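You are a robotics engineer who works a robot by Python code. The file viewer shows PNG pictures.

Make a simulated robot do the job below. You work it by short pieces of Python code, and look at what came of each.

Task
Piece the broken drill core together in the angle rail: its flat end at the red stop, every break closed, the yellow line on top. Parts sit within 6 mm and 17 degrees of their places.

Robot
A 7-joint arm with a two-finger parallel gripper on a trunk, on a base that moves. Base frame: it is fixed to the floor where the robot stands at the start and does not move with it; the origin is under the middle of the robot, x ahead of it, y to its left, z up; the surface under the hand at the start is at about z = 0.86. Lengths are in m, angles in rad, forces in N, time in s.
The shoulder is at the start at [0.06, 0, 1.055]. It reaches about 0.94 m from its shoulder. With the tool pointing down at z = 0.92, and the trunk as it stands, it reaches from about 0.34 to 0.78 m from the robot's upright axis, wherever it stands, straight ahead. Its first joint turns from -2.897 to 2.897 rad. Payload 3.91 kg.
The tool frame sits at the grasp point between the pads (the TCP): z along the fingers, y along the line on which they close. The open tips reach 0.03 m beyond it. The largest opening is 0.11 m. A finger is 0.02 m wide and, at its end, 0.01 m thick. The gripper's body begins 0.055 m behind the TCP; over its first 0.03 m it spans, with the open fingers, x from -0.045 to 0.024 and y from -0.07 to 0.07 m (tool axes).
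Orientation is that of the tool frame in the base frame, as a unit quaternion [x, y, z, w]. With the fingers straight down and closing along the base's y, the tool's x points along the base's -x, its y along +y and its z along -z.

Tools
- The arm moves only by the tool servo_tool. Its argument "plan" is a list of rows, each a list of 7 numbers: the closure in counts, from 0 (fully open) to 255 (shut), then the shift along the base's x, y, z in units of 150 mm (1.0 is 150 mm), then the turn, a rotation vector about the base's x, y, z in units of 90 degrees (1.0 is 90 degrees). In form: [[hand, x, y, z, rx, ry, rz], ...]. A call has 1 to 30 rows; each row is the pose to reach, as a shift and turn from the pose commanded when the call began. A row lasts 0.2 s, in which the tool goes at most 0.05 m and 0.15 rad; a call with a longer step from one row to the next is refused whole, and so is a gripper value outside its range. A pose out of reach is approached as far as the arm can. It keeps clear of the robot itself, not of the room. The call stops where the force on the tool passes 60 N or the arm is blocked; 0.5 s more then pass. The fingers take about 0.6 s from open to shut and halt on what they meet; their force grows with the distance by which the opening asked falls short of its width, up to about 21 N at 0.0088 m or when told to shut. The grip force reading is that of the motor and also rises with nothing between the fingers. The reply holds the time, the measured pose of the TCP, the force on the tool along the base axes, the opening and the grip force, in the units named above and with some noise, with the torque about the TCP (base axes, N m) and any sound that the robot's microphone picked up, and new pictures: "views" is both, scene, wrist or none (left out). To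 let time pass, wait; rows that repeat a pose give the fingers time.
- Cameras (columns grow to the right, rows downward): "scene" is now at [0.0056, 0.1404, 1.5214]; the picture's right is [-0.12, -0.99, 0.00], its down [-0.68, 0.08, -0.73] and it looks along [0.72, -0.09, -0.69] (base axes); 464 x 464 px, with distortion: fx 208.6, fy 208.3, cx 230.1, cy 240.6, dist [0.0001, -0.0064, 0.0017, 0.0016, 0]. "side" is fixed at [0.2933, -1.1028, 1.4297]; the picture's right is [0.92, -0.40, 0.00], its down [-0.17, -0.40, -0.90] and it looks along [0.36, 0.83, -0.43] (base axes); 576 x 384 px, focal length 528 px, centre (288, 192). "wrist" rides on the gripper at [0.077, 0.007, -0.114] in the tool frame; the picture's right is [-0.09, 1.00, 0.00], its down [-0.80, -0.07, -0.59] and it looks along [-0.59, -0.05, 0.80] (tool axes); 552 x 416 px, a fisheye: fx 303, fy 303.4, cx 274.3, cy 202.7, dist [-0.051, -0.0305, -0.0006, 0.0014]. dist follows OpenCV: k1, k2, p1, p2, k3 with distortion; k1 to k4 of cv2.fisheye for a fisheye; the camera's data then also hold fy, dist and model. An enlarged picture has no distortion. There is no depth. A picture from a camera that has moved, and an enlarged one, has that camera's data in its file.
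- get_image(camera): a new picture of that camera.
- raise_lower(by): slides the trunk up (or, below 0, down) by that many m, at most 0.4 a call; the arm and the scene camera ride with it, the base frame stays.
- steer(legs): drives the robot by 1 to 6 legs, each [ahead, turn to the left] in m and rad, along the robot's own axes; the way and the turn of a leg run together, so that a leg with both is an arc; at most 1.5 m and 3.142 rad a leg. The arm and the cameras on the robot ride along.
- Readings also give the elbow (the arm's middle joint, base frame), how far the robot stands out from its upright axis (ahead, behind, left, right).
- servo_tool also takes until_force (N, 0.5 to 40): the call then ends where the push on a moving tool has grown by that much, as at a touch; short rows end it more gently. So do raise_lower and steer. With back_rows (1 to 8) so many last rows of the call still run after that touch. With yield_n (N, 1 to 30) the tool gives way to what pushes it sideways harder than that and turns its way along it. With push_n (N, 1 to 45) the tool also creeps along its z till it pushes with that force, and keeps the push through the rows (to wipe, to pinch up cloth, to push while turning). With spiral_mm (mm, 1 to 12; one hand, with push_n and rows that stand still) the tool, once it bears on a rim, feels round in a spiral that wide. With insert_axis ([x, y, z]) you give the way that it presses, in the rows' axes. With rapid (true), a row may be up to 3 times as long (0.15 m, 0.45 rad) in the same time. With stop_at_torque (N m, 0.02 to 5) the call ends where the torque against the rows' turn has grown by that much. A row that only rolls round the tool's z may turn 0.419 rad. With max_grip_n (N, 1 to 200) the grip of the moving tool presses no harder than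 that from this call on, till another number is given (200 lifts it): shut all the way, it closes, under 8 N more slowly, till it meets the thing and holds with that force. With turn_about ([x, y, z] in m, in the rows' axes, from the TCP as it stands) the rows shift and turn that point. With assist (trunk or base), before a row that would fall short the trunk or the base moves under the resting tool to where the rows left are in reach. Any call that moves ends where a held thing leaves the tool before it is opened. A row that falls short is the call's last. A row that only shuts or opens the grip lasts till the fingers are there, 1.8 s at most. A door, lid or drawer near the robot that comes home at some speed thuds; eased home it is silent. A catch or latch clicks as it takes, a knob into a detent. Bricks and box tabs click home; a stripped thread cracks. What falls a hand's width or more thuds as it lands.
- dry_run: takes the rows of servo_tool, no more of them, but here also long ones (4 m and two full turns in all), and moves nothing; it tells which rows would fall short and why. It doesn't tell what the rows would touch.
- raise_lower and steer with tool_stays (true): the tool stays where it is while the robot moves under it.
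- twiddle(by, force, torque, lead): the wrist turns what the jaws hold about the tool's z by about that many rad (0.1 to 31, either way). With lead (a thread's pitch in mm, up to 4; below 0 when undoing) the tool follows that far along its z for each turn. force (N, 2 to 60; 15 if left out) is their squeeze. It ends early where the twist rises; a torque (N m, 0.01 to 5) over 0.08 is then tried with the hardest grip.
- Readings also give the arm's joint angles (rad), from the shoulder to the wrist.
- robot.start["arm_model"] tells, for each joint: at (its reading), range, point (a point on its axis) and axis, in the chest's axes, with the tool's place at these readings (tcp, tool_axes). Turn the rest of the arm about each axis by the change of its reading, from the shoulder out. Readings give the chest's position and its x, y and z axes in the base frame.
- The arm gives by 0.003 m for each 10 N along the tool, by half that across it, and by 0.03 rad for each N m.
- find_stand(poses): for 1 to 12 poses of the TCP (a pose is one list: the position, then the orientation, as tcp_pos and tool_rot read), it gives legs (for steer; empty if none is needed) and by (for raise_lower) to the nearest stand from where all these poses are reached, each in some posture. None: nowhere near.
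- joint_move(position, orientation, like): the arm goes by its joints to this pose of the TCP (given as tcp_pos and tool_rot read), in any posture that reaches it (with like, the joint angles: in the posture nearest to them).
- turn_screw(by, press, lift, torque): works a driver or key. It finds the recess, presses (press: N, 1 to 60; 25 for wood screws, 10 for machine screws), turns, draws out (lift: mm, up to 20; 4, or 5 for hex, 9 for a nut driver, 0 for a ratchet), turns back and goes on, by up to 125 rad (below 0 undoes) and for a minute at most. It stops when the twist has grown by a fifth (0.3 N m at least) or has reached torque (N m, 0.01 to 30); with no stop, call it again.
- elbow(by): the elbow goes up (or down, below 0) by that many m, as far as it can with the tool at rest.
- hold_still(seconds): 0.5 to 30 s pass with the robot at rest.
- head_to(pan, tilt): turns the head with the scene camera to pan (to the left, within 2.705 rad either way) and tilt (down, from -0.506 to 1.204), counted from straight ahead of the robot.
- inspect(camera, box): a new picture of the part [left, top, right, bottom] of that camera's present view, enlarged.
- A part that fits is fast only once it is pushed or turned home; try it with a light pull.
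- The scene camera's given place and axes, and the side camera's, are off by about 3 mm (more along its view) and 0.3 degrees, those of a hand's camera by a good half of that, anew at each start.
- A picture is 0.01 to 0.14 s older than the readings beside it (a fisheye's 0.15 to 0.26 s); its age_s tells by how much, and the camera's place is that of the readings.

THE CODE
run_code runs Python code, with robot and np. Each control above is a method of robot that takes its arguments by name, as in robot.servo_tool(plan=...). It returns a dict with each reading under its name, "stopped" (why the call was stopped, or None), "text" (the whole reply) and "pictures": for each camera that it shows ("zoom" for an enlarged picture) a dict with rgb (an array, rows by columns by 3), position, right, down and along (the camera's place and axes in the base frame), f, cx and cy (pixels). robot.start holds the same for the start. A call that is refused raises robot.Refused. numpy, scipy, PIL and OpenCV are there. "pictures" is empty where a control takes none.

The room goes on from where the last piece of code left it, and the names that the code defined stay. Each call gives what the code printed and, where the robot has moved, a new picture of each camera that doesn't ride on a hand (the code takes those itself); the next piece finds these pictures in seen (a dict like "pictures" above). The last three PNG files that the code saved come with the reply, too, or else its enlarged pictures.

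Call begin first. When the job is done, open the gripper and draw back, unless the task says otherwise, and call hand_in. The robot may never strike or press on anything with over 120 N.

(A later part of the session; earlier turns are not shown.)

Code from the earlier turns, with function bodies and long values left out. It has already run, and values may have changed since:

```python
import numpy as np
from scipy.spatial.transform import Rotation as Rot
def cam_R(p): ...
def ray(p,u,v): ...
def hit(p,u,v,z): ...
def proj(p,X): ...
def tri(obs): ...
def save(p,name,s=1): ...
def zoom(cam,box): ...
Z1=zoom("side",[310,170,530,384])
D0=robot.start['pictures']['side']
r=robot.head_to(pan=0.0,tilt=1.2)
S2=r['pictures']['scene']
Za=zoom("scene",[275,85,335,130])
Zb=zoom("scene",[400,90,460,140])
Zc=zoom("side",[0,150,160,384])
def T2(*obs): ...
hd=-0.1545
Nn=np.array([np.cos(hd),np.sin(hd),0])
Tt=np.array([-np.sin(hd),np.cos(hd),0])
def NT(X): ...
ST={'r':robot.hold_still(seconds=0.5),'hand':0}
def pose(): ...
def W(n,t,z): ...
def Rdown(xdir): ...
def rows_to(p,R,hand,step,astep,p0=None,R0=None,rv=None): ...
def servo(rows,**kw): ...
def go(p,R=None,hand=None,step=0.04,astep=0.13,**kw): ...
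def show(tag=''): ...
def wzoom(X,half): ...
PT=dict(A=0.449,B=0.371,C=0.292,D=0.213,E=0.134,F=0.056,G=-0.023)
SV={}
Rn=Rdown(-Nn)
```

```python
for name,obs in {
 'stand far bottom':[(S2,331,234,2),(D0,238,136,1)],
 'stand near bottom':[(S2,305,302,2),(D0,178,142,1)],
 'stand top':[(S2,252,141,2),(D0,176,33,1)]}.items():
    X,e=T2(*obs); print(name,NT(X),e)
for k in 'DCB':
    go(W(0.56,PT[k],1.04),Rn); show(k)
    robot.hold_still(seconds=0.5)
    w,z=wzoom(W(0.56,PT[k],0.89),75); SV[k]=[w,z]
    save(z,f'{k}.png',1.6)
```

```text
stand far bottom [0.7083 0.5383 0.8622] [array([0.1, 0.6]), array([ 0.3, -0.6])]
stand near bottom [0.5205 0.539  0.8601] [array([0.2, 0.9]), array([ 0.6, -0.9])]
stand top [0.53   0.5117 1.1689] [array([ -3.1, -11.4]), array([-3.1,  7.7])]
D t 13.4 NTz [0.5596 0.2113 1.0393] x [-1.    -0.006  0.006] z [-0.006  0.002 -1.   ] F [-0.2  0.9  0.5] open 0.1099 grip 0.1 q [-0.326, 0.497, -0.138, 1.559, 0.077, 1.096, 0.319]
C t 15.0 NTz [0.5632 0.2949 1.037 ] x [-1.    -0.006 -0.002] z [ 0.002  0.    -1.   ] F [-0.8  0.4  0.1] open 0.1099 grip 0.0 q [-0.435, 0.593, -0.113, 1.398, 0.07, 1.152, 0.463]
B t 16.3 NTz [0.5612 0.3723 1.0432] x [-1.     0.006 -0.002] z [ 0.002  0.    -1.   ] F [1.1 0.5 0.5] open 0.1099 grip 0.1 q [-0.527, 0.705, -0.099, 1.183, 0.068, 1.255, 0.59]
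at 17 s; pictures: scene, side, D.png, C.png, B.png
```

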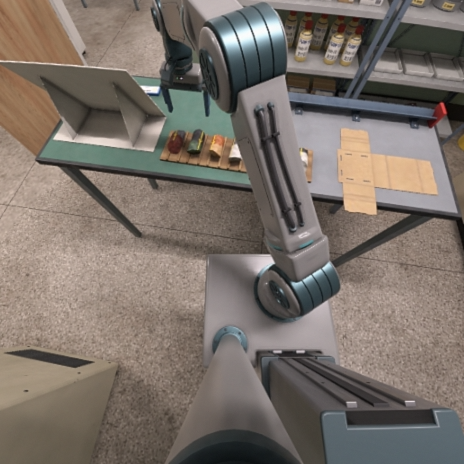

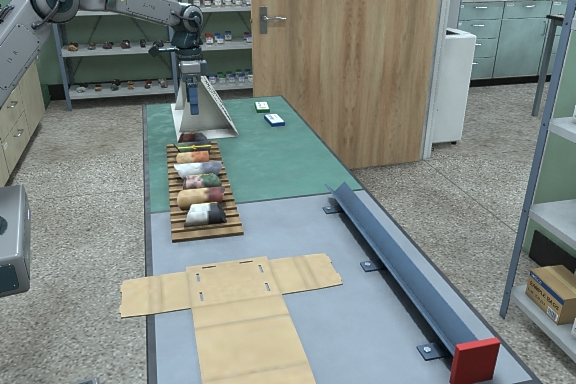

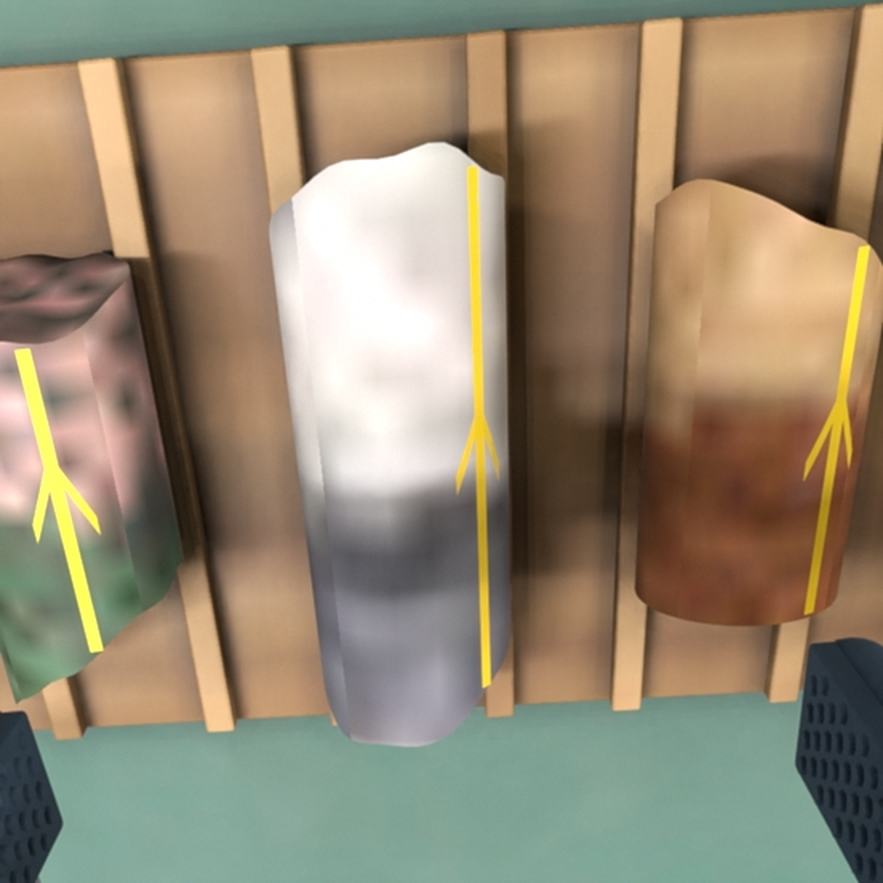

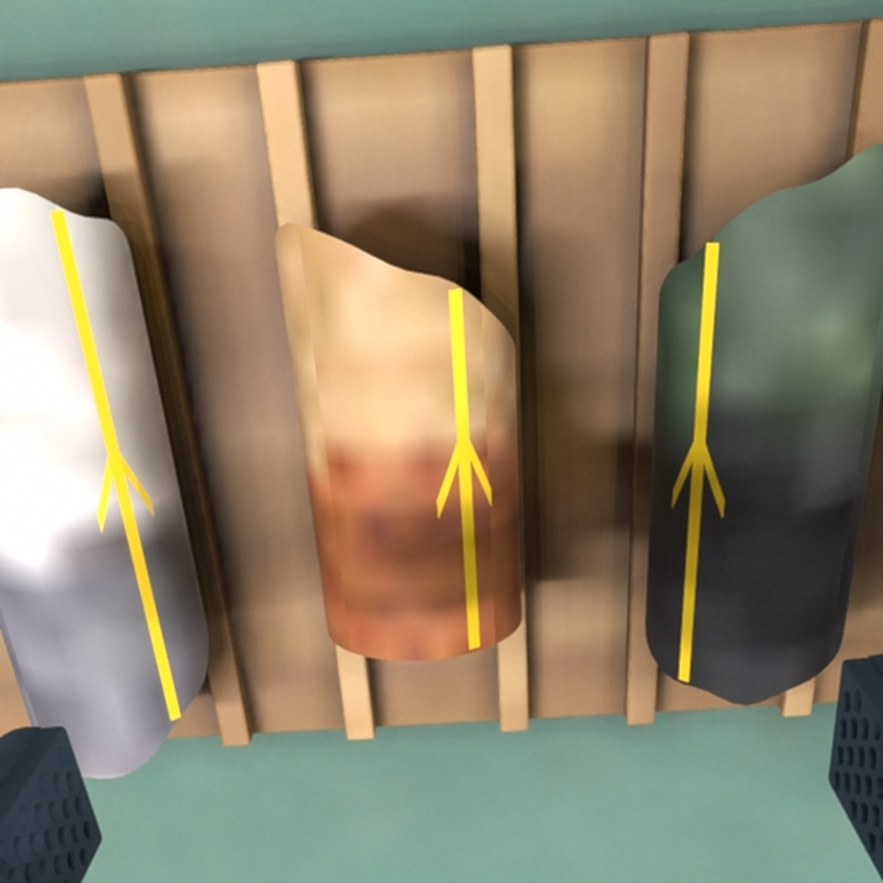

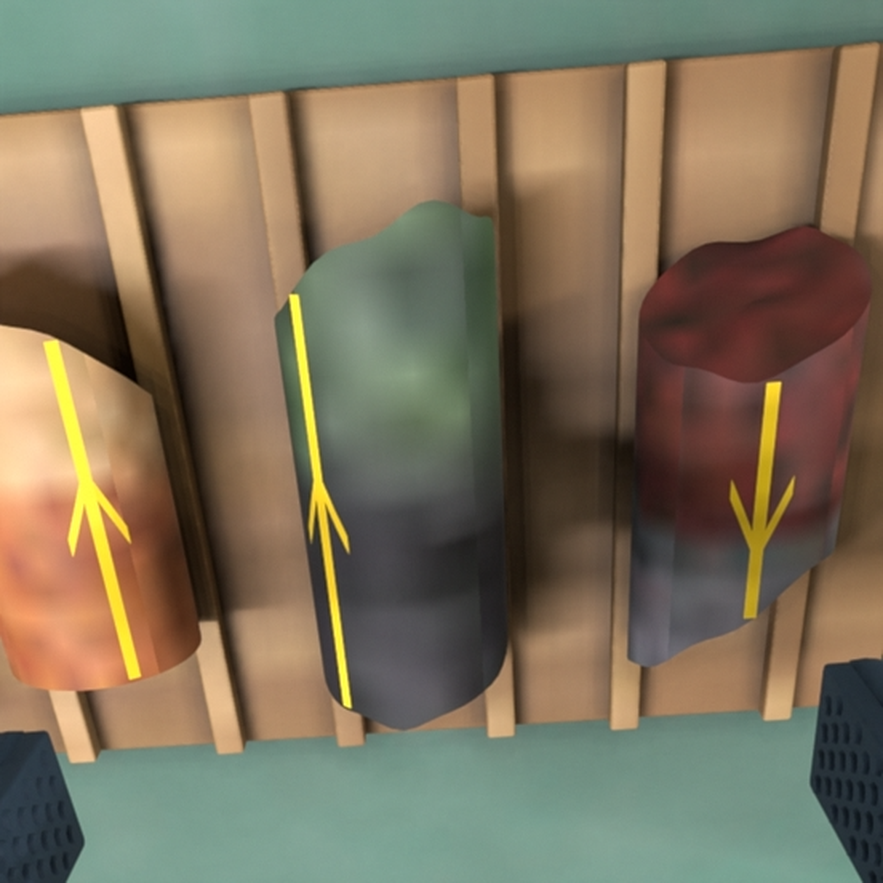

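```python
from scipy.optimize import least_squares
sil={ # piece: list of (view, side(-1 = -T), u, v)
'G':[('G',-1,281,215),('G',-1,326,578),('G',1,517,280),('G',1,521,590),('F',1,149,295),('F',1,209,610)],
'F':[('G',-1,670,130),('G',-1,646,590),('F',-1,270,137),('F',-1,335,640),('F',1,515,280),('F',1,524,620),('E',1,141,312),('E',1,203,630)],
'E':[('F',-1,663,220),('F',-1,645,630),('E',-1,276,270),('E',-1,330,670),('E',1,505,235),('E',1,512,545),('D',1,131,265),('D',1,184,560)],
'D':[('E',-1,656,210),('E',-1,635,630),('D',-1,270,225),('D',-1,326,705),('D',1,503,180),('D',1,513,630),('C',1,128,240),('C',1,208,650)],
'C':[('D',-1,655,205),('D',-1,636,590),('C',-1,275,240),('C',-1,329,635),('C',1,515,345),('C',1,523,620),('B',1,153,393),('B',1,201,630)],
'B':[('C',-1,659,295),('C',-1,645,630),('C',1,841,640),('B',-1,275,318),('B',-1,326,690),('B',1,493,220),('B',1,507,645)],
'A':[('B',-1,639,315),('B',-1,628,655),('B',1,872,290),('B',1,834,550)]}
yel={'G':[('G',434,314,448,583),('F',39,355,102,610)],
'F':[('G',880,207,812,664),('F',458,249,479,686),('E',44,285,146,713)],
'E':[('F',838,273,799,591),('E',421,309,440,620),('D',23,350,97,651)],
'D':[('D',473,167,486,686),('C',57,211,175,719)],
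'C':[('D',864,246,809,613),('C',455,289,475,648),('B',51,341,135,679)],
'B':[('C',713,242,684,681),('B',294,294,347,707)],
'A':[('B',773,382,750,618)]}
Bm=np.stack([Nn,Tt,[0,0,1.]])
def rayNT(p,u,v,s):
    return Bm@np.array(p['position']),Bm@ray(p,(u+0.5)/s-0.5,(v+0.5)/s-0.5)
ks='ABCDEFG'
def res(x):
    z0,r,yaw=x[:3]; out=[]
    a=np.array([np.cos(yaw),np.sin(yaw),0]); b=np.array([-a[1],a[0],0])
    for i,k in enumerate(ks):
        t0,phi,n1,n2=x[3+4*i:7+4*i]; c=np.array([0.56,t0,z0])
        for vw,sd,u,v in sil[k]:
            o,d=rayNT(SV[vw][1],u,v,1.6); n=np.cross(a,d); n/=np.linalg.norm(n); n*=np.sign(n[1])
            out.append((o-c)@n-sd*r)
        for vw,u1,v1,u2,v2 in yel[k]:
            for (u,v,s) in((u1,v1,n1),(u2,v2,n2)):
                P=c+a*s+(r+0.0002)*(b*np.sin(phi)+np.array([0,0,np.cos(phi)]))
                o,d=rayNT(SV[vw][1],u,v,1.6); e=(P-o)-d*((P-o)@d); out+=list(e)
    return np.array(out)*1000
x0=[0.89,0.024,0]+sum([[PT[k],0,-0.03,0.03] for k in ks],[])
sol=least_squares(res,x0,x_scale=0.01); x=sol.x
print('z,r,yaw',x[:3],'rms',np.sqrt(np.mean(sol.fun**2)))
FIT={}
for i,k in enumerate(ks):
    t0,phi,n1,n2=x[3+4*i:7+4*i]; FIT[k]=dict(T=t0,phi=phi,n1=n1+.56,n2=n2+.56)
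    print(k,round(t0,4),round(np.degrees(phi),1),round(n1+.56,4),round(n2+.56,4),round(n2-n1,4))
z=zoom('side',[165,130,235,180]); save(z,'a.png',1.6)
z=zoom('side',[170,170,240,230]); save(z,'b.png',1.6)
ST['r']=robot.hold_still(seconds=0.5); show()
ST['r']=robot.hold_still(seconds=0.5); show()
```

```text
z,r,yaw [ 0.89246372  0.02368343 -0.02817862] rms 0.44893724870874346
A 0.4397 -0.1 0.5347 0.584 0.0492
B 0.3618 -43.8 0.5112 0.6003 0.0891
C 0.2841 29.2 0.5133 0.5852 0.0719
D 0.2054 46.7 0.4945 0.5982 0.1037
E 0.1275 14.9 0.5162 0.5785 0.0623
F 0.05 29.4 0.5059 0.5962 0.0903
G -0.028 15.2 0.5166 0.5694 0.0528
 t 17.3 NTz [0.5613 0.3719 1.0431] x [-1.     0.006 -0.002] z [ 0.002  0.    -1.   ] F [-0.  -0.4  0.6] open 0.1099 grip 0.1 q [-0.525, 0.703, -0.099, 1.187, 0.068, 1.251, 0.588]
 t 17.8 NTz [0.5612 0.372  1.0431] x [-1.     0.006 -0.002] z [ 0.002  0.    -1.   ] F [0.2 0.7 0.6] open 0.1099 grip 0.1 q [-0.525, 0.703, -0.099, 1.187, 0.068, 1.251, 0.588]
at 18 s; pictures: scene, side, a.png, b.png
```

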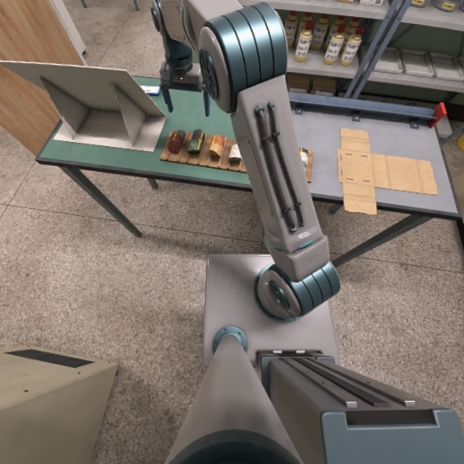

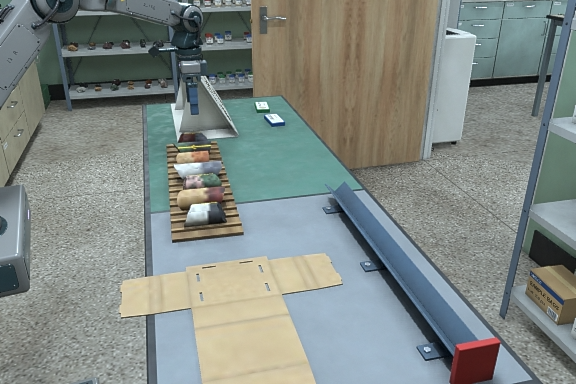

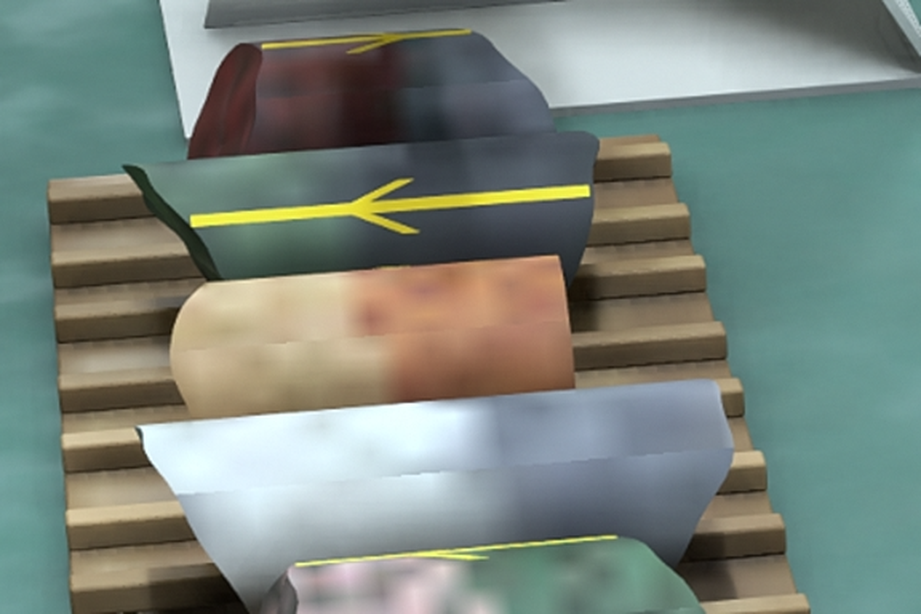

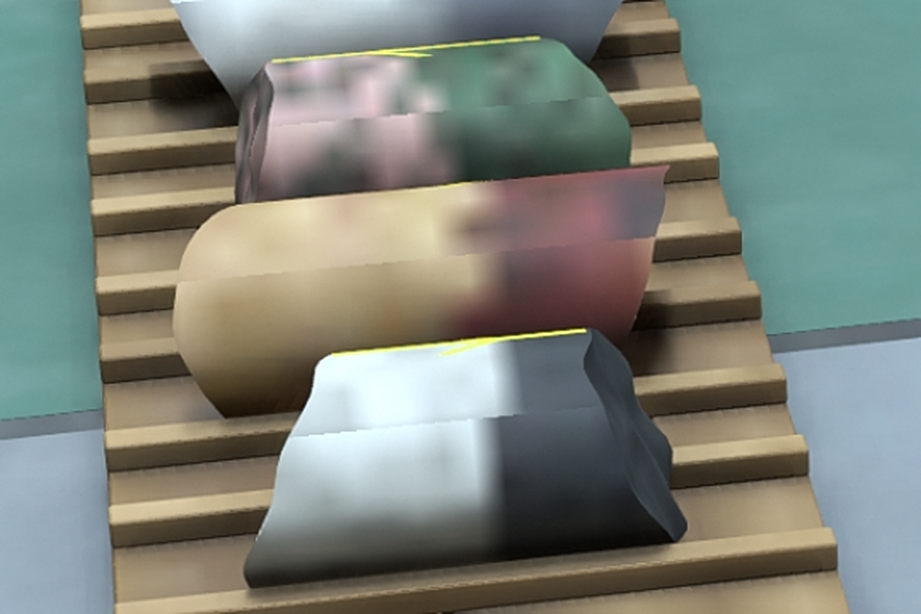

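```python
RZ=0.8925; RR=0.0238; ryaw=-0.028
aR=Nn*np.cos(ryaw)+Tt*np.sin(ryaw); bR=np.cross([0,0,1.],aR); UP=np.array([0,0,1.])
def rackc(k,dn=0.0):
    t=FIT[k]['T']; n=0.546+0.028*(t+0.028)+dn
    return W(0.56,t,RZ)+aR*(n-0.56)
def cnt(op): return float(np.clip(255*(1-op/0.11),0,255))
def still(s=0.5):
    ST['r']=robot.hold_still(seconds=s); return ST['r']
def err(p,R):
    p0,R0=pose(); return Bm@(p0-p)*1000, np.degrees(Bm@(R0*R.inv()).as_rotvec())
def settle(p,R,n=3,tol=0.7,atol=0.45,verbose=False):
    for i in range(n):
        e,a=err(p,R)
        if verbose: print('  err',e.round(1),a.round(2))
        if np.abs(e).max()<tol and np.abs(a).max()<atol: break
        rows=rows_to(p,R,ST['hand'],0.01,0.05); servo(rows+[rows[-1]])
    e,a=err(p,R); print('  settled',e.round(1),a.round(2))
Rr=Rdown(-aR)
p=rackc('D')+UP*0.075
go(rackc('D')+UP*0.13,Rr,hand=255)
go(p,Rr); settle(p,Rr,verbose=True)
r=go(p-UP*0.03,Rr,step=0.002,until_force=2.5); show('touch'); print(r['text'])
z=zoom('side',[160,120,250,190]); save(z,'a.png',1.6)
p0,_=pose(); go(p0+UP*0.05,Rr); show()
```

```text
err [-0.9  1.8  0.4] [-0.48  0.31  0.02]
  err [0.7 0.3 1. ] [ 0.24 -0.21  0.02]
  err [0.3 1.4 0.9] [ 0.24 -0.1   0.02]
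  settled [-0.2 -1.4 -0.8] [-0.47  0.2   0.02]
STOPPED: stopped in row 13: the force on the tool changed by as much as was asked; the commanded pose now lies on the row's line, as far along as the tool got
touch t 25.2 NTz [0.5526 0.205  0.9457] x [-1.     0.028  0.006] z [-0.006  0.002 -1.   ] F [-0.5  0.2 -0.1] open 0.0 grip 15.7 q [-0.326, 0.59, -0.145, 1.693, 0.11, 0.873, 0.319]
t: 25.2
tcp_pos: [0.5776, 0.1175, 0.9457]
tool_rot: [0.091, 0.996, 0.001, -0.003]
wrist_force: [-0.5, 0.3, -0.1]
wrist_torque: [-0.02, 0.01, 0.01]
opening: 0.0
finger_force: 15.7
joint angles: [-0.326, 0.59, -0.145, 1.693, 0.11, 0.873, 0.319]
elbow: [0.2884, 0.0718, 1.35]
joints allow a turn about the tool's z of: [3.316, -4.189]
trunk travel left (down, up): [-0.499, 0.111]
robot x, y, heading: [0.0035, 0.0007, 0.002]
stands out: [0.63, 0.25, 0.258, 0.258]
chest position: [-0.0001, -0.0003, 1.0541]
chest axes: [[1.0, 0.0, 0.0], [0.0, 1.0, -0.0001], [0.0, 0.0001, 1.0]]
head pan, tilt: [0.0, 1.201]
stopped in row 13: the force on the tool changed by as much as was asked; the commanded pose now lies on the row's line, as far along as the tool got
 t 26.0 NTz [0.5522 0.2051 0.9977] x [-1.     0.03  -0.002] z [ 0.002  0.002 -1.   ] F [0.3 0.2 0.4] open 0.0 grip 15.1 q [-0.333, 0.513, -0.154, 1.655, 0.093, 0.976, 0.332]
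at 26 s; pictures: scene, side, a.png
```

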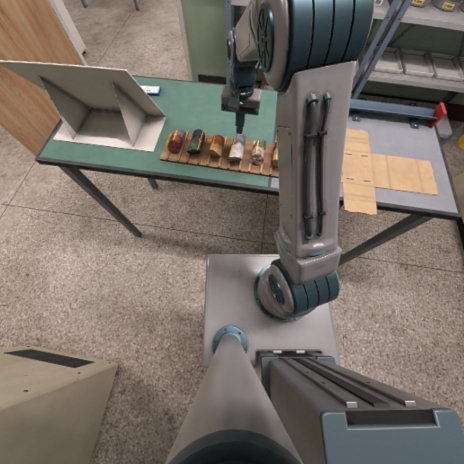

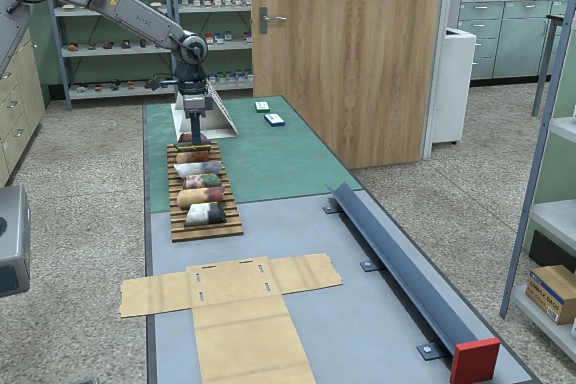

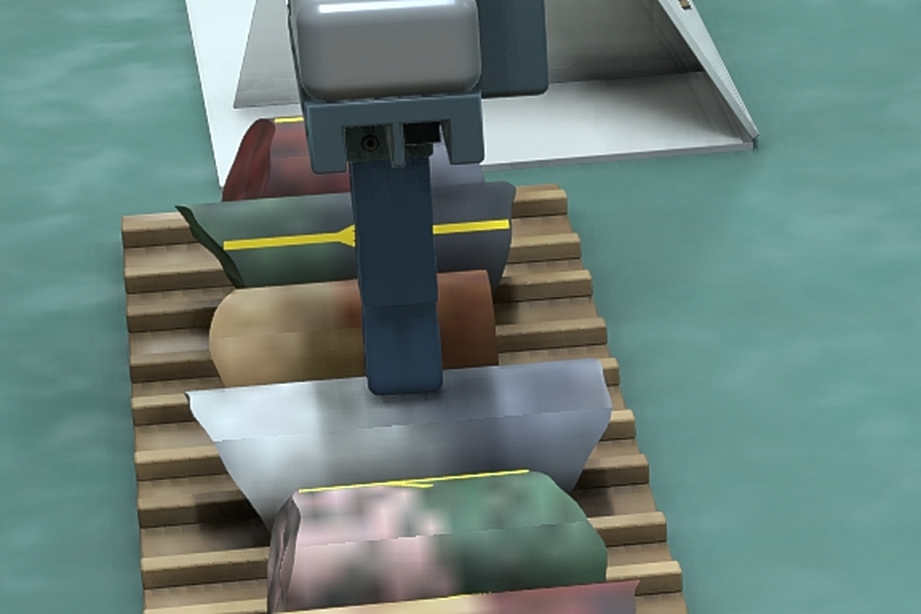

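```python
RZ=0.892
def gpose(k,deg,d=0.005,flip=False,lift=0.0,dn=0.0):
    th=np.radians(deg); u=bR*np.sin(th)+UP*np.cos(th)
    R=Rot.from_rotvec(-aR*th)*Rdown(aR if flip else -aR)
    return rackc(k,dn)+u*(0.03-d)+UP*lift,R,u
def grip(op_or_cnt,n=4,**kw):
    ST['hand']=op_or_cnt
    return servo([[op_or_cnt,0,0,0,0,0,0]]*n,**kw)
OPN=cnt(0.063)
p,R,u=gpose('D',15)
go(p+u*0.05,R,hand=OPN); settle(p+u*0.05,R,n=1)
r=go(p,R,step=0.005,until_force=4); show('down'); print(err(p,R))
w=robot.get_image(camera='wrist')['pictures']['wrist']; save(w,'a.png',1.6)
u_,v_=proj(S2,rackc('D'))[0]
z=zoom('scene',[u_-30,v_-35,u_+30,v_+25]); save(z,'b.png',1.8)
```

```text
settled [ 1.1 -1.8 -1.3] [ 0.11 -0.12 -0.18]
down t 30.4 NTz [0.5534 0.2137 0.9153] x [-1.     0.029 -0.002] z [-0.006 -0.255 -0.967] F [-0.6 -0.1  0.2] open 0.0628 grip 0.1 q [-0.487, 0.71, -0.236, 1.611, -0.094, 0.956, 0.541]
(array([ 0.68538584,  1.60668136, -0.84814566]), array([ 0.24193536, -0.09623041, -0.05655783]))
at 30 s; pictures: scene, side, a.png, b.png
```

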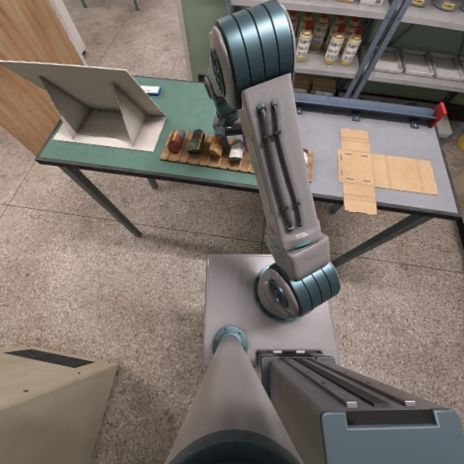

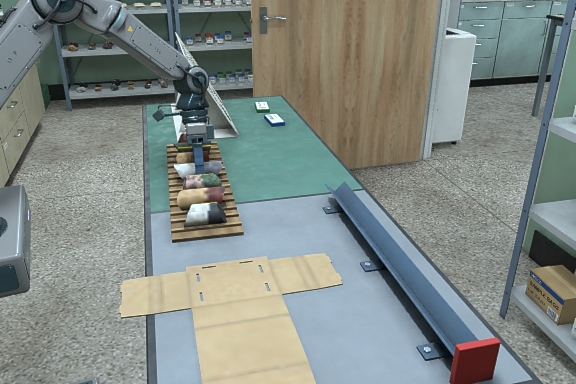

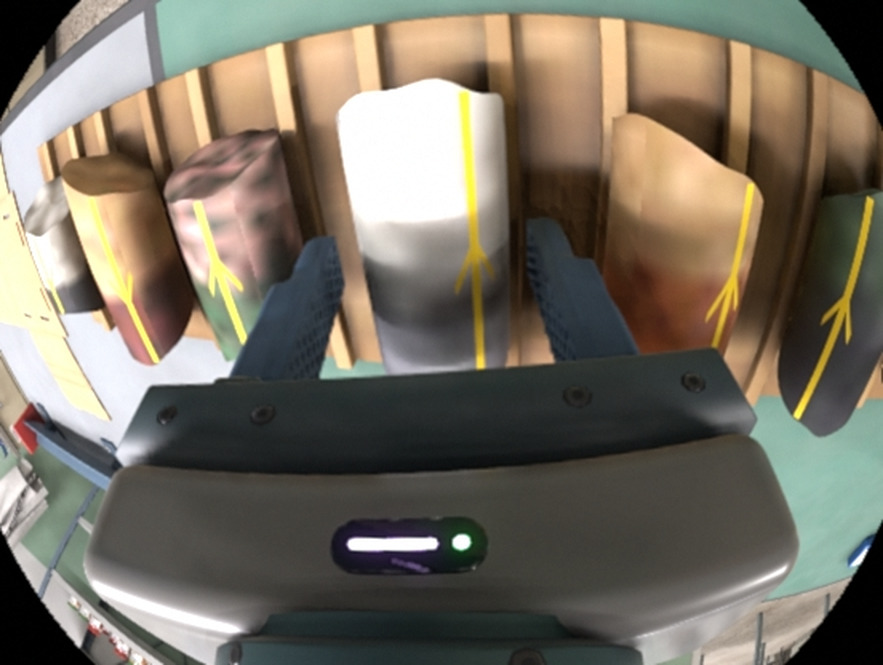

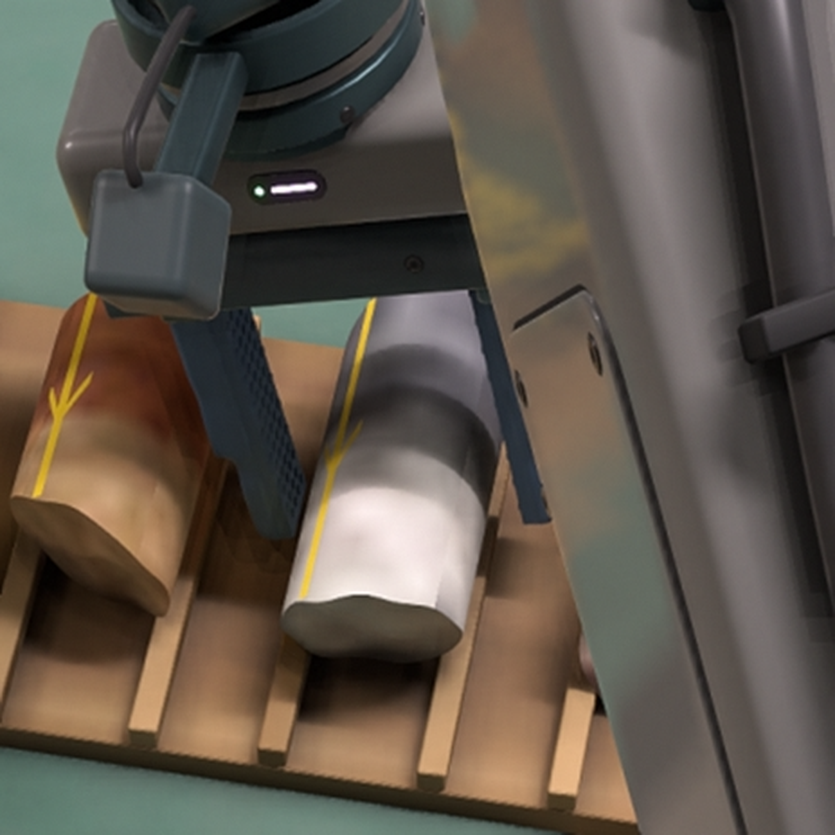

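```python
def close():
    ST['hand']=255
    return servo([[c,0,0,0,0,0,0] for c in (cnt(0.054),cnt(0.048),cnt(0.043),cnt(0.036),255,255)])
def release(op=0.063):
    ST['hand']=cnt(op)
    return servo([[c,0,0,0,0,0,0] for c in (cnt(0.044),cnt(0.05),cnt(0.056),cnt(op),cnt(op))])
def rel(d,n=2,hold=0,**kw):
    d=np.array(d,float)
    rows=[[ST['hand'],*(d*k/n/0.15),0,0,0] for k in range(1,n+1)]
    return servo(rows+[rows[-1]]*hold,**kw)
close(); show('closed'); print(ST['r']['wrist_torque'])
rel(UP*0.006,2,3); show('lifted'); print(ST['r']['wrist_torque'])
w=robot.get_image(camera='wrist')['pictures']['wrist']; save(w,'a.png',1.6)
z=zoom('scene',[u_-30,v_-35,u_+30,v_+25]); save(z,'b.png',1.8)
```

```text
closed t 32.4 NTz [0.5534 0.2142 0.9155] x [-1.     0.027 -0.001] z [-0.006 -0.251 -0.968] F [-1.1  1.3  0.2] open 0.0476 grip 20.7 q [-0.483, 0.709, -0.234, 1.611, -0.091, 0.955, 0.538]
[0.05, -0.05, 0.01]
lifted t 33.5 NTz [0.5557 0.2133 0.9199] x [-1.     0.027 -0.001] z [-0.006 -0.253 -0.968] F [-1.1  0.1 -4.1] open 0.0476 grip 20.7 q [-0.483, 0.703, -0.234, 1.604, -0.093, 0.967, 0.536]
[0.03, -0.05, 0.03]
at 34 s; pictures: scene, side, a.png, b.png
```

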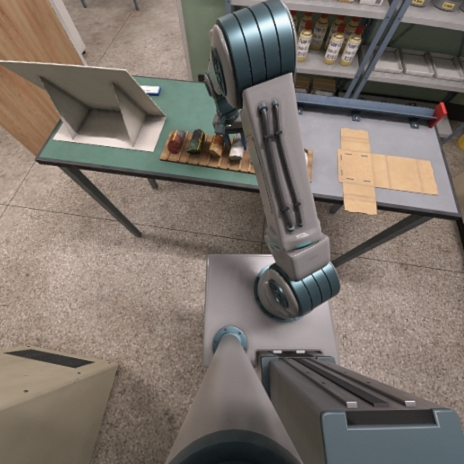

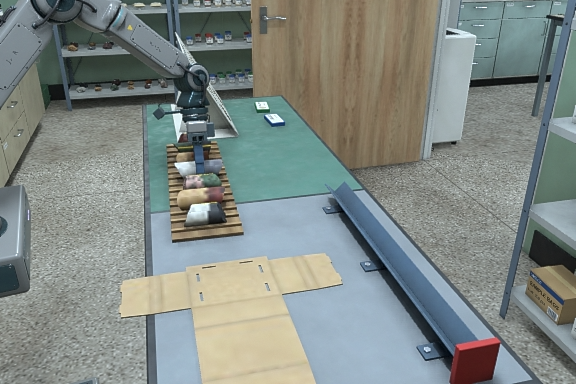

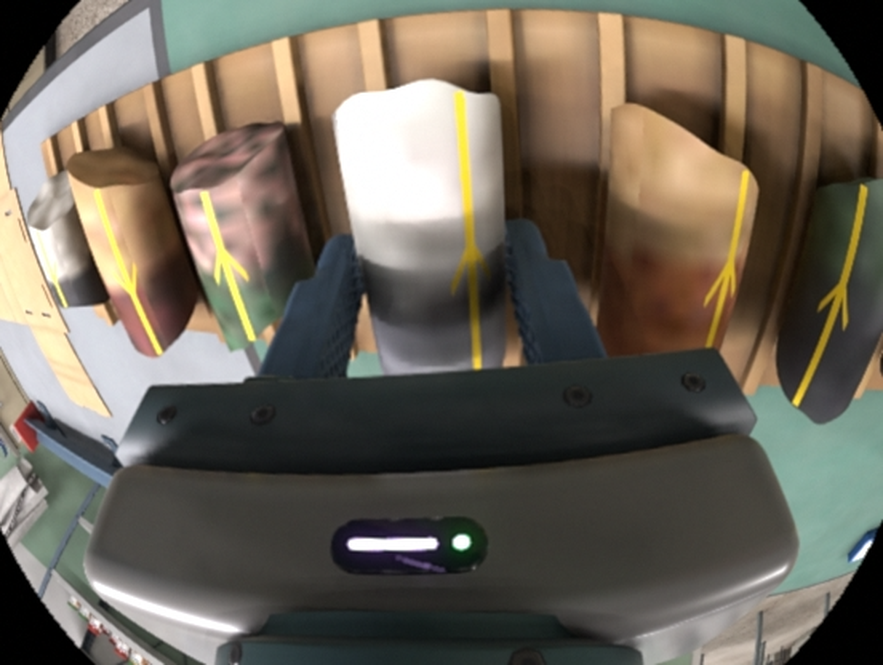

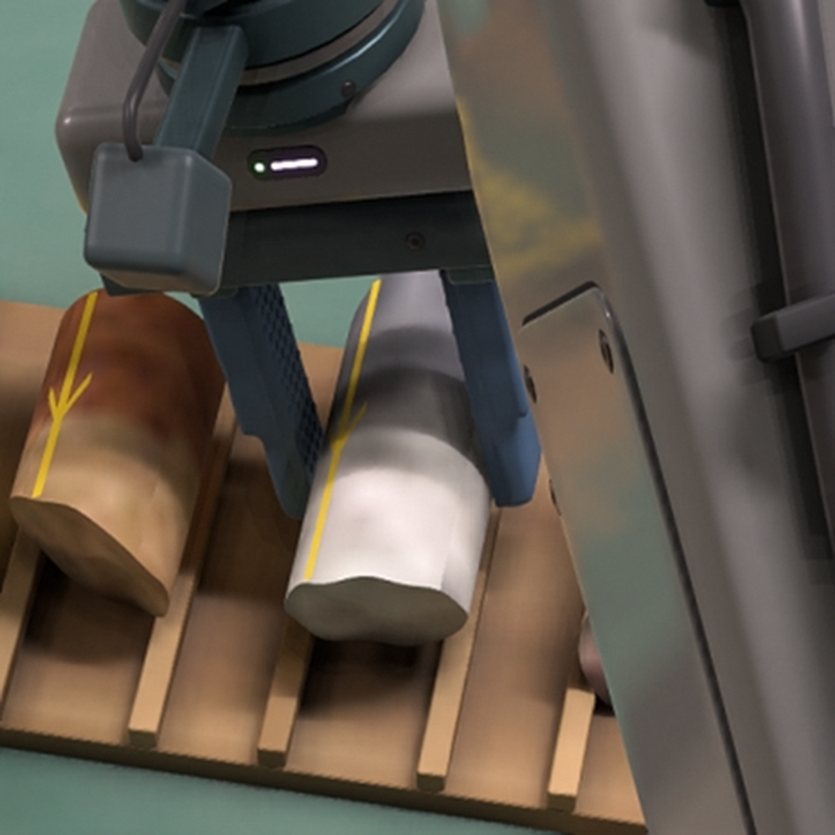

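```python
def force(): return Bm@np.array(ST['r']['wrist_force'])
def roll_down(k,deg_to,flip=False):
    p,R,u=gpose(k,deg_to,lift=0.006,flip=flip)
    go(p,R,astep=0.07); settle(p,R,n=1,tol=1.2); show('rolled')
    p1,_,_=gpose(k,deg_to,lift=-0.002,flip=flip)
    r=go(p1,R,step=0.001,until_force=3.0); show('set')
    return u
u=roll_down('D',-15)
still(); show('rest')
release(); show('released')
p0,R0=pose(); go(p0+u*0.045,R0)
go(W(0.56,FIT['D']['T'],1.02),Rr); still()
w,z=wzoom(rackc('D'),80); save(z,'a.png',1.6)
```

```text
settled [ 1.5 -0.3  0.2] [ 0.14 -0.27  0.23]
rolled t 36.7 NTz [0.5539 0.1989 0.9223] x [-1.     0.024 -0.005] z [ 0.011  0.261 -0.965] F [ 0.1 -0.8 -5.4] open 0.0476 grip 21.0 q [-0.054, 0.59, 0.082, 1.799, 0.326, 0.696, 0.052]
STOPPED: stopped in row 10: the force on the tool changed by as much as was asked; the commanded pose now lies on the row's line, as far along as the tool got
set t 39.1 NTz [0.5524 0.1993 0.9178] x [-1.     0.031  0.   ] z [ 0.008  0.259 -0.966] F [-0.7  1.  -3. ] open 0.0476 grip 20.4 q [-0.056, 0.599, 0.08, 1.799, 0.326, 0.691, 0.058]
rest t 39.6 NTz [0.5524 0.1993 0.9178] x [-1.     0.029  0.   ] z [ 0.008  0.261 -0.965] F [-0.9  0.3 -3.2] open 0.0476 grip 21.0 q [-0.054, 0.599, 0.08, 1.799, 0.328, 0.691, 0.056]
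released t 41.1 NTz [0.5531 0.1996 0.9171] x [-1.     0.031  0.002] z [ 0.006  0.259 -0.966] F [ 0.8  0.7 -0.2] open 0.0629 grip 0.0 q [-0.056, 0.6, 0.079, 1.798, 0.326, 0.693, 0.058]
at 43 s; pictures: scene, side, a.png
```

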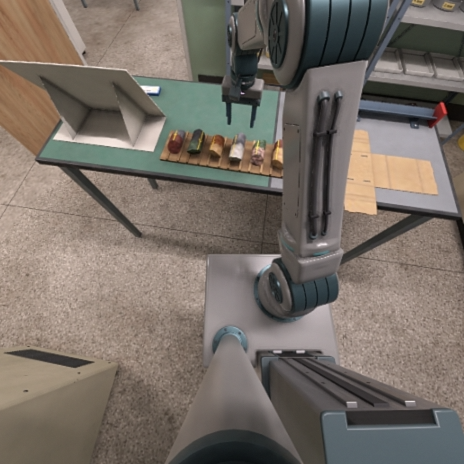

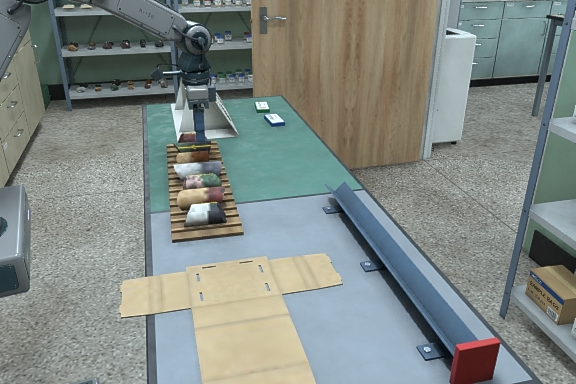

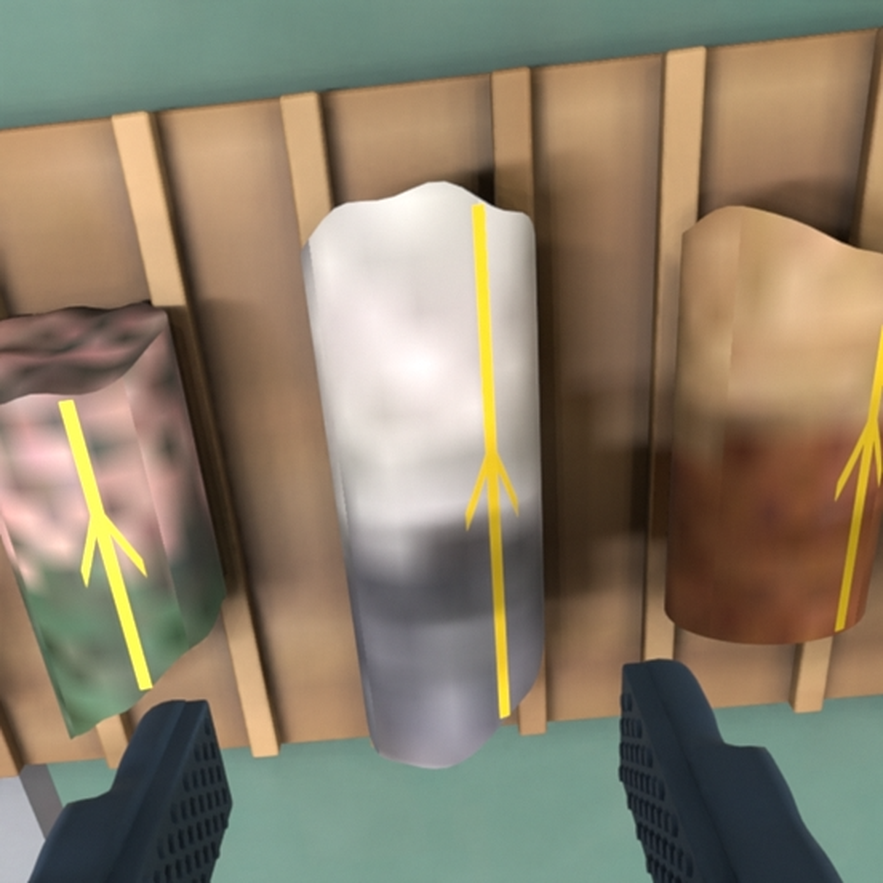

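```python
def ymask(p):
    im=p['rgb'].astype(int); R_,G_,B_=im[...,0],im[...,1],im[...,2]
    return (R_>170)&(G_>150)&(G_>0.78*R_)&(B_<0.42*G_)
def rays(p,uv):
    d=np.c_[(uv[:,0]-p['cx'])/p['f'],(uv[:,1]-p['cy'])/p.get('fy',p['f']),np.ones(len(uv))]@cam_R(p).T
    return d/np.linalg.norm(d,axis=1,keepdims=True)
def cyl_hit(p,uv,c,a,r=RR):
    d=rays(p,uv); o=np.array(p['position'])-c
    dp=d-np.outer(d@a,a); op=o-a*(o@a)
    A=(dp**2).sum(1); Bq=dp@op; C=op@op-r*r; disc=Bq**2-A*C; ok=disc>0
    t=(-Bq-np.sqrt(np.where(ok,disc,0)))/A; P=o+d*t[:,None]
    b=np.cross(UP,a)
    return P@a,np.degrees(np.arctan2(P@b,P[:,2])),ok
def yroll(p,c,a,smin=-0.07,smax=0.07):
    v,u=np.nonzero(ymask(p)); s,ph,ok=cyl_hit(p,np.c_[u,v].astype(float),c,a)
    ok&=(s>smin)&(s<smax)
    return np.round([np.median(ph[ok]),np.percentile(s[ok],0.3),np.percentile(s[ok],99.7),ok.sum()],4)
print('D now',yroll(z,rackc('D'),aR))
for k in 'GFEDCB': print(k,yroll(SV[k][1],rackc(k),aR))
```

```text
D now [ 3.08197e+01 -5.88000e-02  4.30000e-02  1.81500e+03]
G [ 1.4466e+01 -2.9000e-02  2.3200e-02  1.3200e+03]
F [ 3.09292e+01 -4.17000e-02  4.79000e-02  2.15300e+03]
E [ 1.29093e+01 -3.41000e-02  2.72000e-02  1.69700e+03]
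D [ 4.51044e+01 -5.77000e-02  4.40000e-02  1.44500e+03]
C [ 3.13302e+01 -4.11000e-02  3.03000e-02  1.64100e+03]
B [-4.72614e+01 -4.44000e-02  4.38000e-02  1.38600e+03]
at 43 s; pictures: none, as the robot has not moved
```

```python
def seat(lat,target=2.0,nmax=8,verbose=True):
    # press the held piece lightly home, nulling the sideways force
    for i in range(nmax):
        still(0.5); F=np.array(ST['r']['wrist_force']); fl=F@lat
        if verbose: print('   seat',NT(pose()[0]),(Bm@F).round(1))
        if target-1.3<F[2]<target+3 and abs(fl)<1.3: return True
        dz=-np.clip((target-F[2])*0.0003,-0.001,0.0015); dy=np.clip(fl*0.00017,-0.001,0.001)
        rel(UP*dz+lat*dy,1,1)
    return False
def approach(k,deg,flip=False,d=0.005,dn=0.0,pre=0.05):
    p,R,u=gpose(k,deg,flip=flip,d=d,dn=dn)
    go(p+u*pre,R,hand=OPN); settle(p+u*pre,R,n=1,tol=1.5)
    r=go(p,R,step=0.005,until_force=4)
    e,a=err(p,R)
    if np.abs(e).max()>1.2 and not r['stopped']:
        rel(-(Bm.T@e)/1000*0.6,1,1); e,a=err(p,R)
    show('down'); print('  err',e.round(1),a.round(2))
    return p,R,u,r
def reroll(k,d0,d1):
    p,R,u,r=approach(k,d0)
    assert not r['stopped']
    close(); show('closed'); assert 0.045<ST['r']['opening']<0.050
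    rel(UP*0.006,2,1)
    u=roll_down(k,d1); seat(bR)
    release(); show('released')
    p0,R0=pose(); go(p0+u*0.045,R0)
def look(k,name):
    go(W(0.56,FIT[k]['T'],1.02),Rr); still()
    w,z=wzoom(rackc(k),80); save(z,name,1.6); y=yroll(z,rackc(k),aR); print(k,'roll',y); return z
reroll('D',15,-15); z=look('D','a.png')
```

```text
settled [-1.2  0.8  0.9] [-0.13  0.08 -0.32]
down t 48.3 NTz [0.5527 0.2111 0.9132] x [-1.     0.027  0.   ] z [-0.008 -0.257 -0.966] F [ 0.2 -1.5  0. ] open 0.0629 grip 0.1 q [-0.426, 0.703, -0.152, 1.613, -0.159, 0.958, 0.585]
  err [-0.  -1.  -2.9] [0.11 0.02 0.03]
closed t 50.3 NTz [0.5527 0.2125 0.9135] x [-1.     0.029  0.001] z [-0.008 -0.249 -0.968] F [-0.2  2.4 -0.4] open 0.0478 grip 20.4 q [-0.424, 0.703, -0.148, 1.614, -0.155, 0.955, 0.583]
  settled [-1.5  0.6 -1.7] [-0.14  0.27  0.43]
rolled t 54.2 NTz [0.5508 0.1997 0.9204] x [-1.     0.021  0.005] z [ 0.001  0.256 -0.967] F [ 0.4  0.4 -4.8] open 0.0478 grip 21.4 q [0.0, 0.595, 0.159, 1.798, 0.25, 0.695, 0.117]
set t 56.1 NTz [0.5533 0.1996 0.9154] x [-1.     0.028 -0.005] z [ 0.012  0.255 -0.967] F [-0.  -0.6 -5.2] open 0.0478 grip 21.3 q [-0.002, 0.606, 0.157, 1.801, 0.251, 0.67, 0.12]
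   seat [0.5532 0.1996 0.9154] [-0.1 -0.  -4.4]
   seat [0.5537 0.2013 0.9153] [ 0.2  0.9 -1.9]
   seat [0.5537 0.2013 0.9152] [-0.8  1.6  0.1]
   seat [0.5536 0.2012 0.9152] [1.2 4.  1.7]
   seat [0.5535 0.2013 0.9152] [1.9 2.8 1.9]
   seat [0.5534 0.2015 0.915 ] [3.1 1.5 2.3]
   seat [0.5534 0.2015 0.9149] [2.2 1.8 1.7]
   seat [0.5534 0.2016 0.9149] [-0.5  1.9  2.7]
released t 67.0 NTz [0.5532 0.2013 0.9152] x [-1.     0.028 -0.005] z [ 0.012  0.255 -0.967] F [-1.   0.4 -0.9] open 0.0634 grip 0.0 q [-0.003, 0.609, 0.157, 1.799, 0.25, 0.672, 0.122]
D roll [-7.285e-01 -5.770e-02  4.410e-02  2.234e+03]
at 69 s; pictures: scene, side, a.png
```

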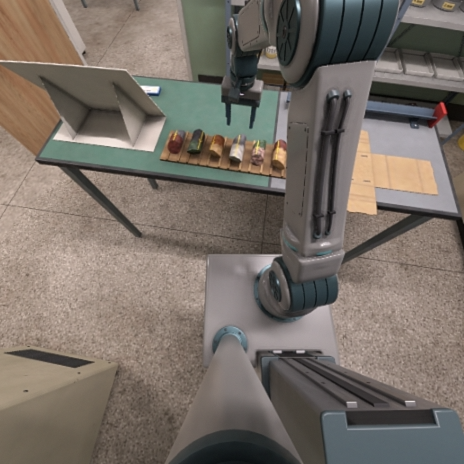

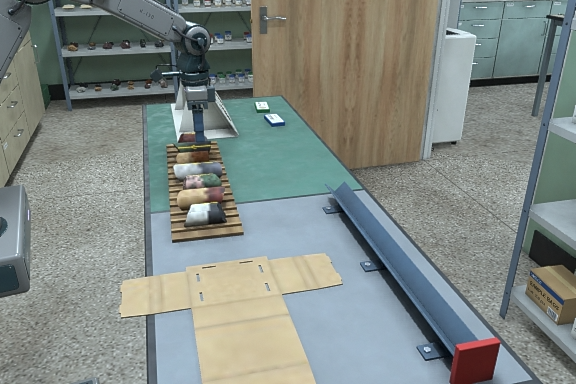

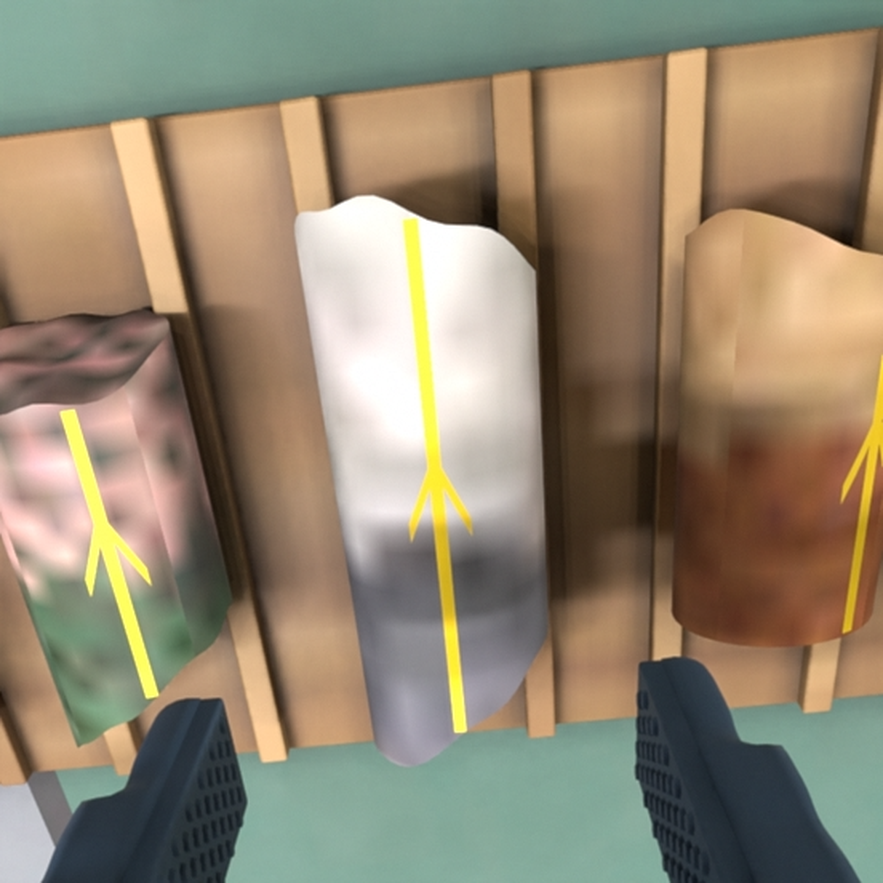

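```python
TOFF=0.0015
def gpose(k,deg,d=0.005,flip=False,lift=0.0,dn=0.0):
    th=np.radians(deg); u=bR*np.sin(th)+UP*np.cos(th)
    R=Rot.from_rotvec(-aR*th)*Rdown(aR if flip else -aR)
    return rackc(k,dn)+bR*TOFF+u*(0.03-d)+UP*lift,R,u
def approach(k,deg,flip=False,d=0.005,dn=0.0,pre=0.05):
    p,R,u=gpose(k,deg,flip=flip,d=d,dn=dn)
    go(p+u*pre,R,hand=OPN); settle(p+u*pre,R,n=1,tol=1.5)
    r=go(p+u*0.008,R,step=0.005,until_force=4)
    if not r['stopped']:
        p0,_=pose(); r=rel(p-p0,3,1,until_force=4)
    e,a=err(p,R); show('down'); print('  err',e.round(1),a.round(2))
    return p,R,u,r
reroll('C',15,-15); z=look('C','a.png')
go(W(0.56,FIT['F']['T'],1.0),Rr)
reroll('F',15,-15); z=look('F','b.png')
```

```text
settled [-0.3  1.2  0.4] [-0.33 -0.25 -0.05]
down t 74.5 NTz [0.5539 0.2916 0.9148] x [-1.     0.026  0.005] z [-0.011 -0.257 -0.966] F [ 0.7 -0.2  1.1] open 0.0634 grip 0.0 q [-0.475, 0.794, -0.058, 1.424, -0.19, 1.087, 0.714]
  err [-1.  -0.6 -1.3] [0.11 0.27 0.13]
closed t 76.5 NTz [0.5537 0.2911 0.9137] x [-1.     0.018  0.006] z [-0.01  -0.257 -0.966] F [-1.2 -0.2 -0.1] open 0.0474 grip 20.3 q [-0.475, 0.794, -0.056, 1.426, -0.194, 1.086, 0.709]
  settled [ 0.1 -0.1 -0.2] [-0.22 -0.   -0.2 ]
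rolled t 80.4 NTz [0.5547 0.2792 0.9219] x [-1.     0.031 -0.   ] z [ 0.008  0.255 -0.967] F [-0.3  0.3 -3. ] open 0.0474 grip 20.9 q [-0.105, 0.658, 0.218, 1.684, 0.155, 0.702, 0.344]
set t 82.6 NTz [0.5546 0.2798 0.9158] x [-1.     0.025  0.002] z [ 0.005  0.263 -0.965] F [-0.7 -0.3 -3.6] open 0.0474 grip 20.8 q [-0.094, 0.67, 0.227, 1.686, 0.159, 0.689, 0.325]
   seat [0.5546 0.2798 0.9157] [ 1.  -0.3 -2.7]
   seat [0.5553 0.2783 0.9146] [-0.1  1.3 -2.2]
   seat [0.5546 0.2782 0.9147] [0.3 2.  1.8]
   seat [0.5546 0.2782 0.9147] [0.1 1.4 2.6]
   seat [0.5546 0.2782 0.9147] [0.5 1.6 2.3]
   seat [0.5545 0.2781 0.9147] [1.6 1.7 3.4]
   seat [0.5545 0.2782 0.9147] [-0.4  0.3  0.8]
released t 90.7 NTz [0.554  0.2804 0.9124] x [-1.     0.025  0.002] z [ 0.005  0.263 -0.965] F [0.6 1.1 0.7] open 0.0634 grip 0.1 q [-0.096, 0.675, 0.225, 1.688, 0.159, 0.684, 0.325]
C roll [-3.6045e+00 -3.9900e-02  3.0700e-02  1.9790e+03]
  settled [ 0.3  0.2 -1.1] [-0.21 -0.35 -0.03]
down t 100.1 NTz [0.5467 0.0589 0.9157] x [-1.     0.028  0.004] z [-0.011 -0.257 -0.966] F [ 0.2 -0.1 -0.1] open 0.0634 grip 0.1 q [-0.122, 0.585, -0.091, 1.833, -0.279, 0.812, 0.429]
  err [-1.7  0.7 -0.4] [0.09 0.25 0.  ]
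closed t 102.1 NTz [0.5469 0.0585 0.9157] x [-1.     0.03   0.004] z [-0.011 -0.261 -0.965] F [ 0.6 -2.3 -0.1] open 0.0476 grip 20.5 q [-0.126, 0.585, -0.094, 1.831, -0.283, 0.813, 0.433]
  settled [-0.7 -0.6  0.9] [0.   0.1  0.05]
rolled t 105.2 NTz [0.5473 0.0448 0.923 ] x [-1.     0.027  0.002] z [ 0.005  0.259 -0.966] F [-0.   0.2 -4. ] open 0.0476 grip 20.4 q [0.38, 0.555, 0.243, 1.883, 0.204, 0.724, -0.147]
STOPPED: stopped in row 9: the force on the tool changed by as much as was asked; the commanded pose now lies on the row's line, as far along as the tool got
set t 107.5 NTz [0.549  0.0448 0.9171] x [-1.     0.025 -0.001] z [ 0.007  0.257 -0.966] F [-0.2 -0.3 -3.8] open 0.0476 grip 20.2 q [0.377, 0.565, 0.241, 1.883, 0.202, 0.712, -0.147]
   seat [0.5491 0.0448 0.9173] [-0.2  0.5 -4.7]
   seat [0.5493 0.045  0.9166] [ 0.8 -0.3 -1.6]
   seat [0.5484 0.0458 0.9169] [0.2 0.8 4.2]
released t 112.2 NTz [0.5488 0.0461 0.917 ] x [-1.     0.025  0.002] z [ 0.005  0.261 -0.965] F [-0.2  0.3 -0.6] open 0.0634 grip 0.0 q [0.379, 0.571, 0.243, 1.878, 0.204, 0.716, -0.148]
F roll [-2.463e+00 -4.020e-02  4.880e-02  2.214e+03]
at 115 s; pictures: scene, side, a.png, b.png
```

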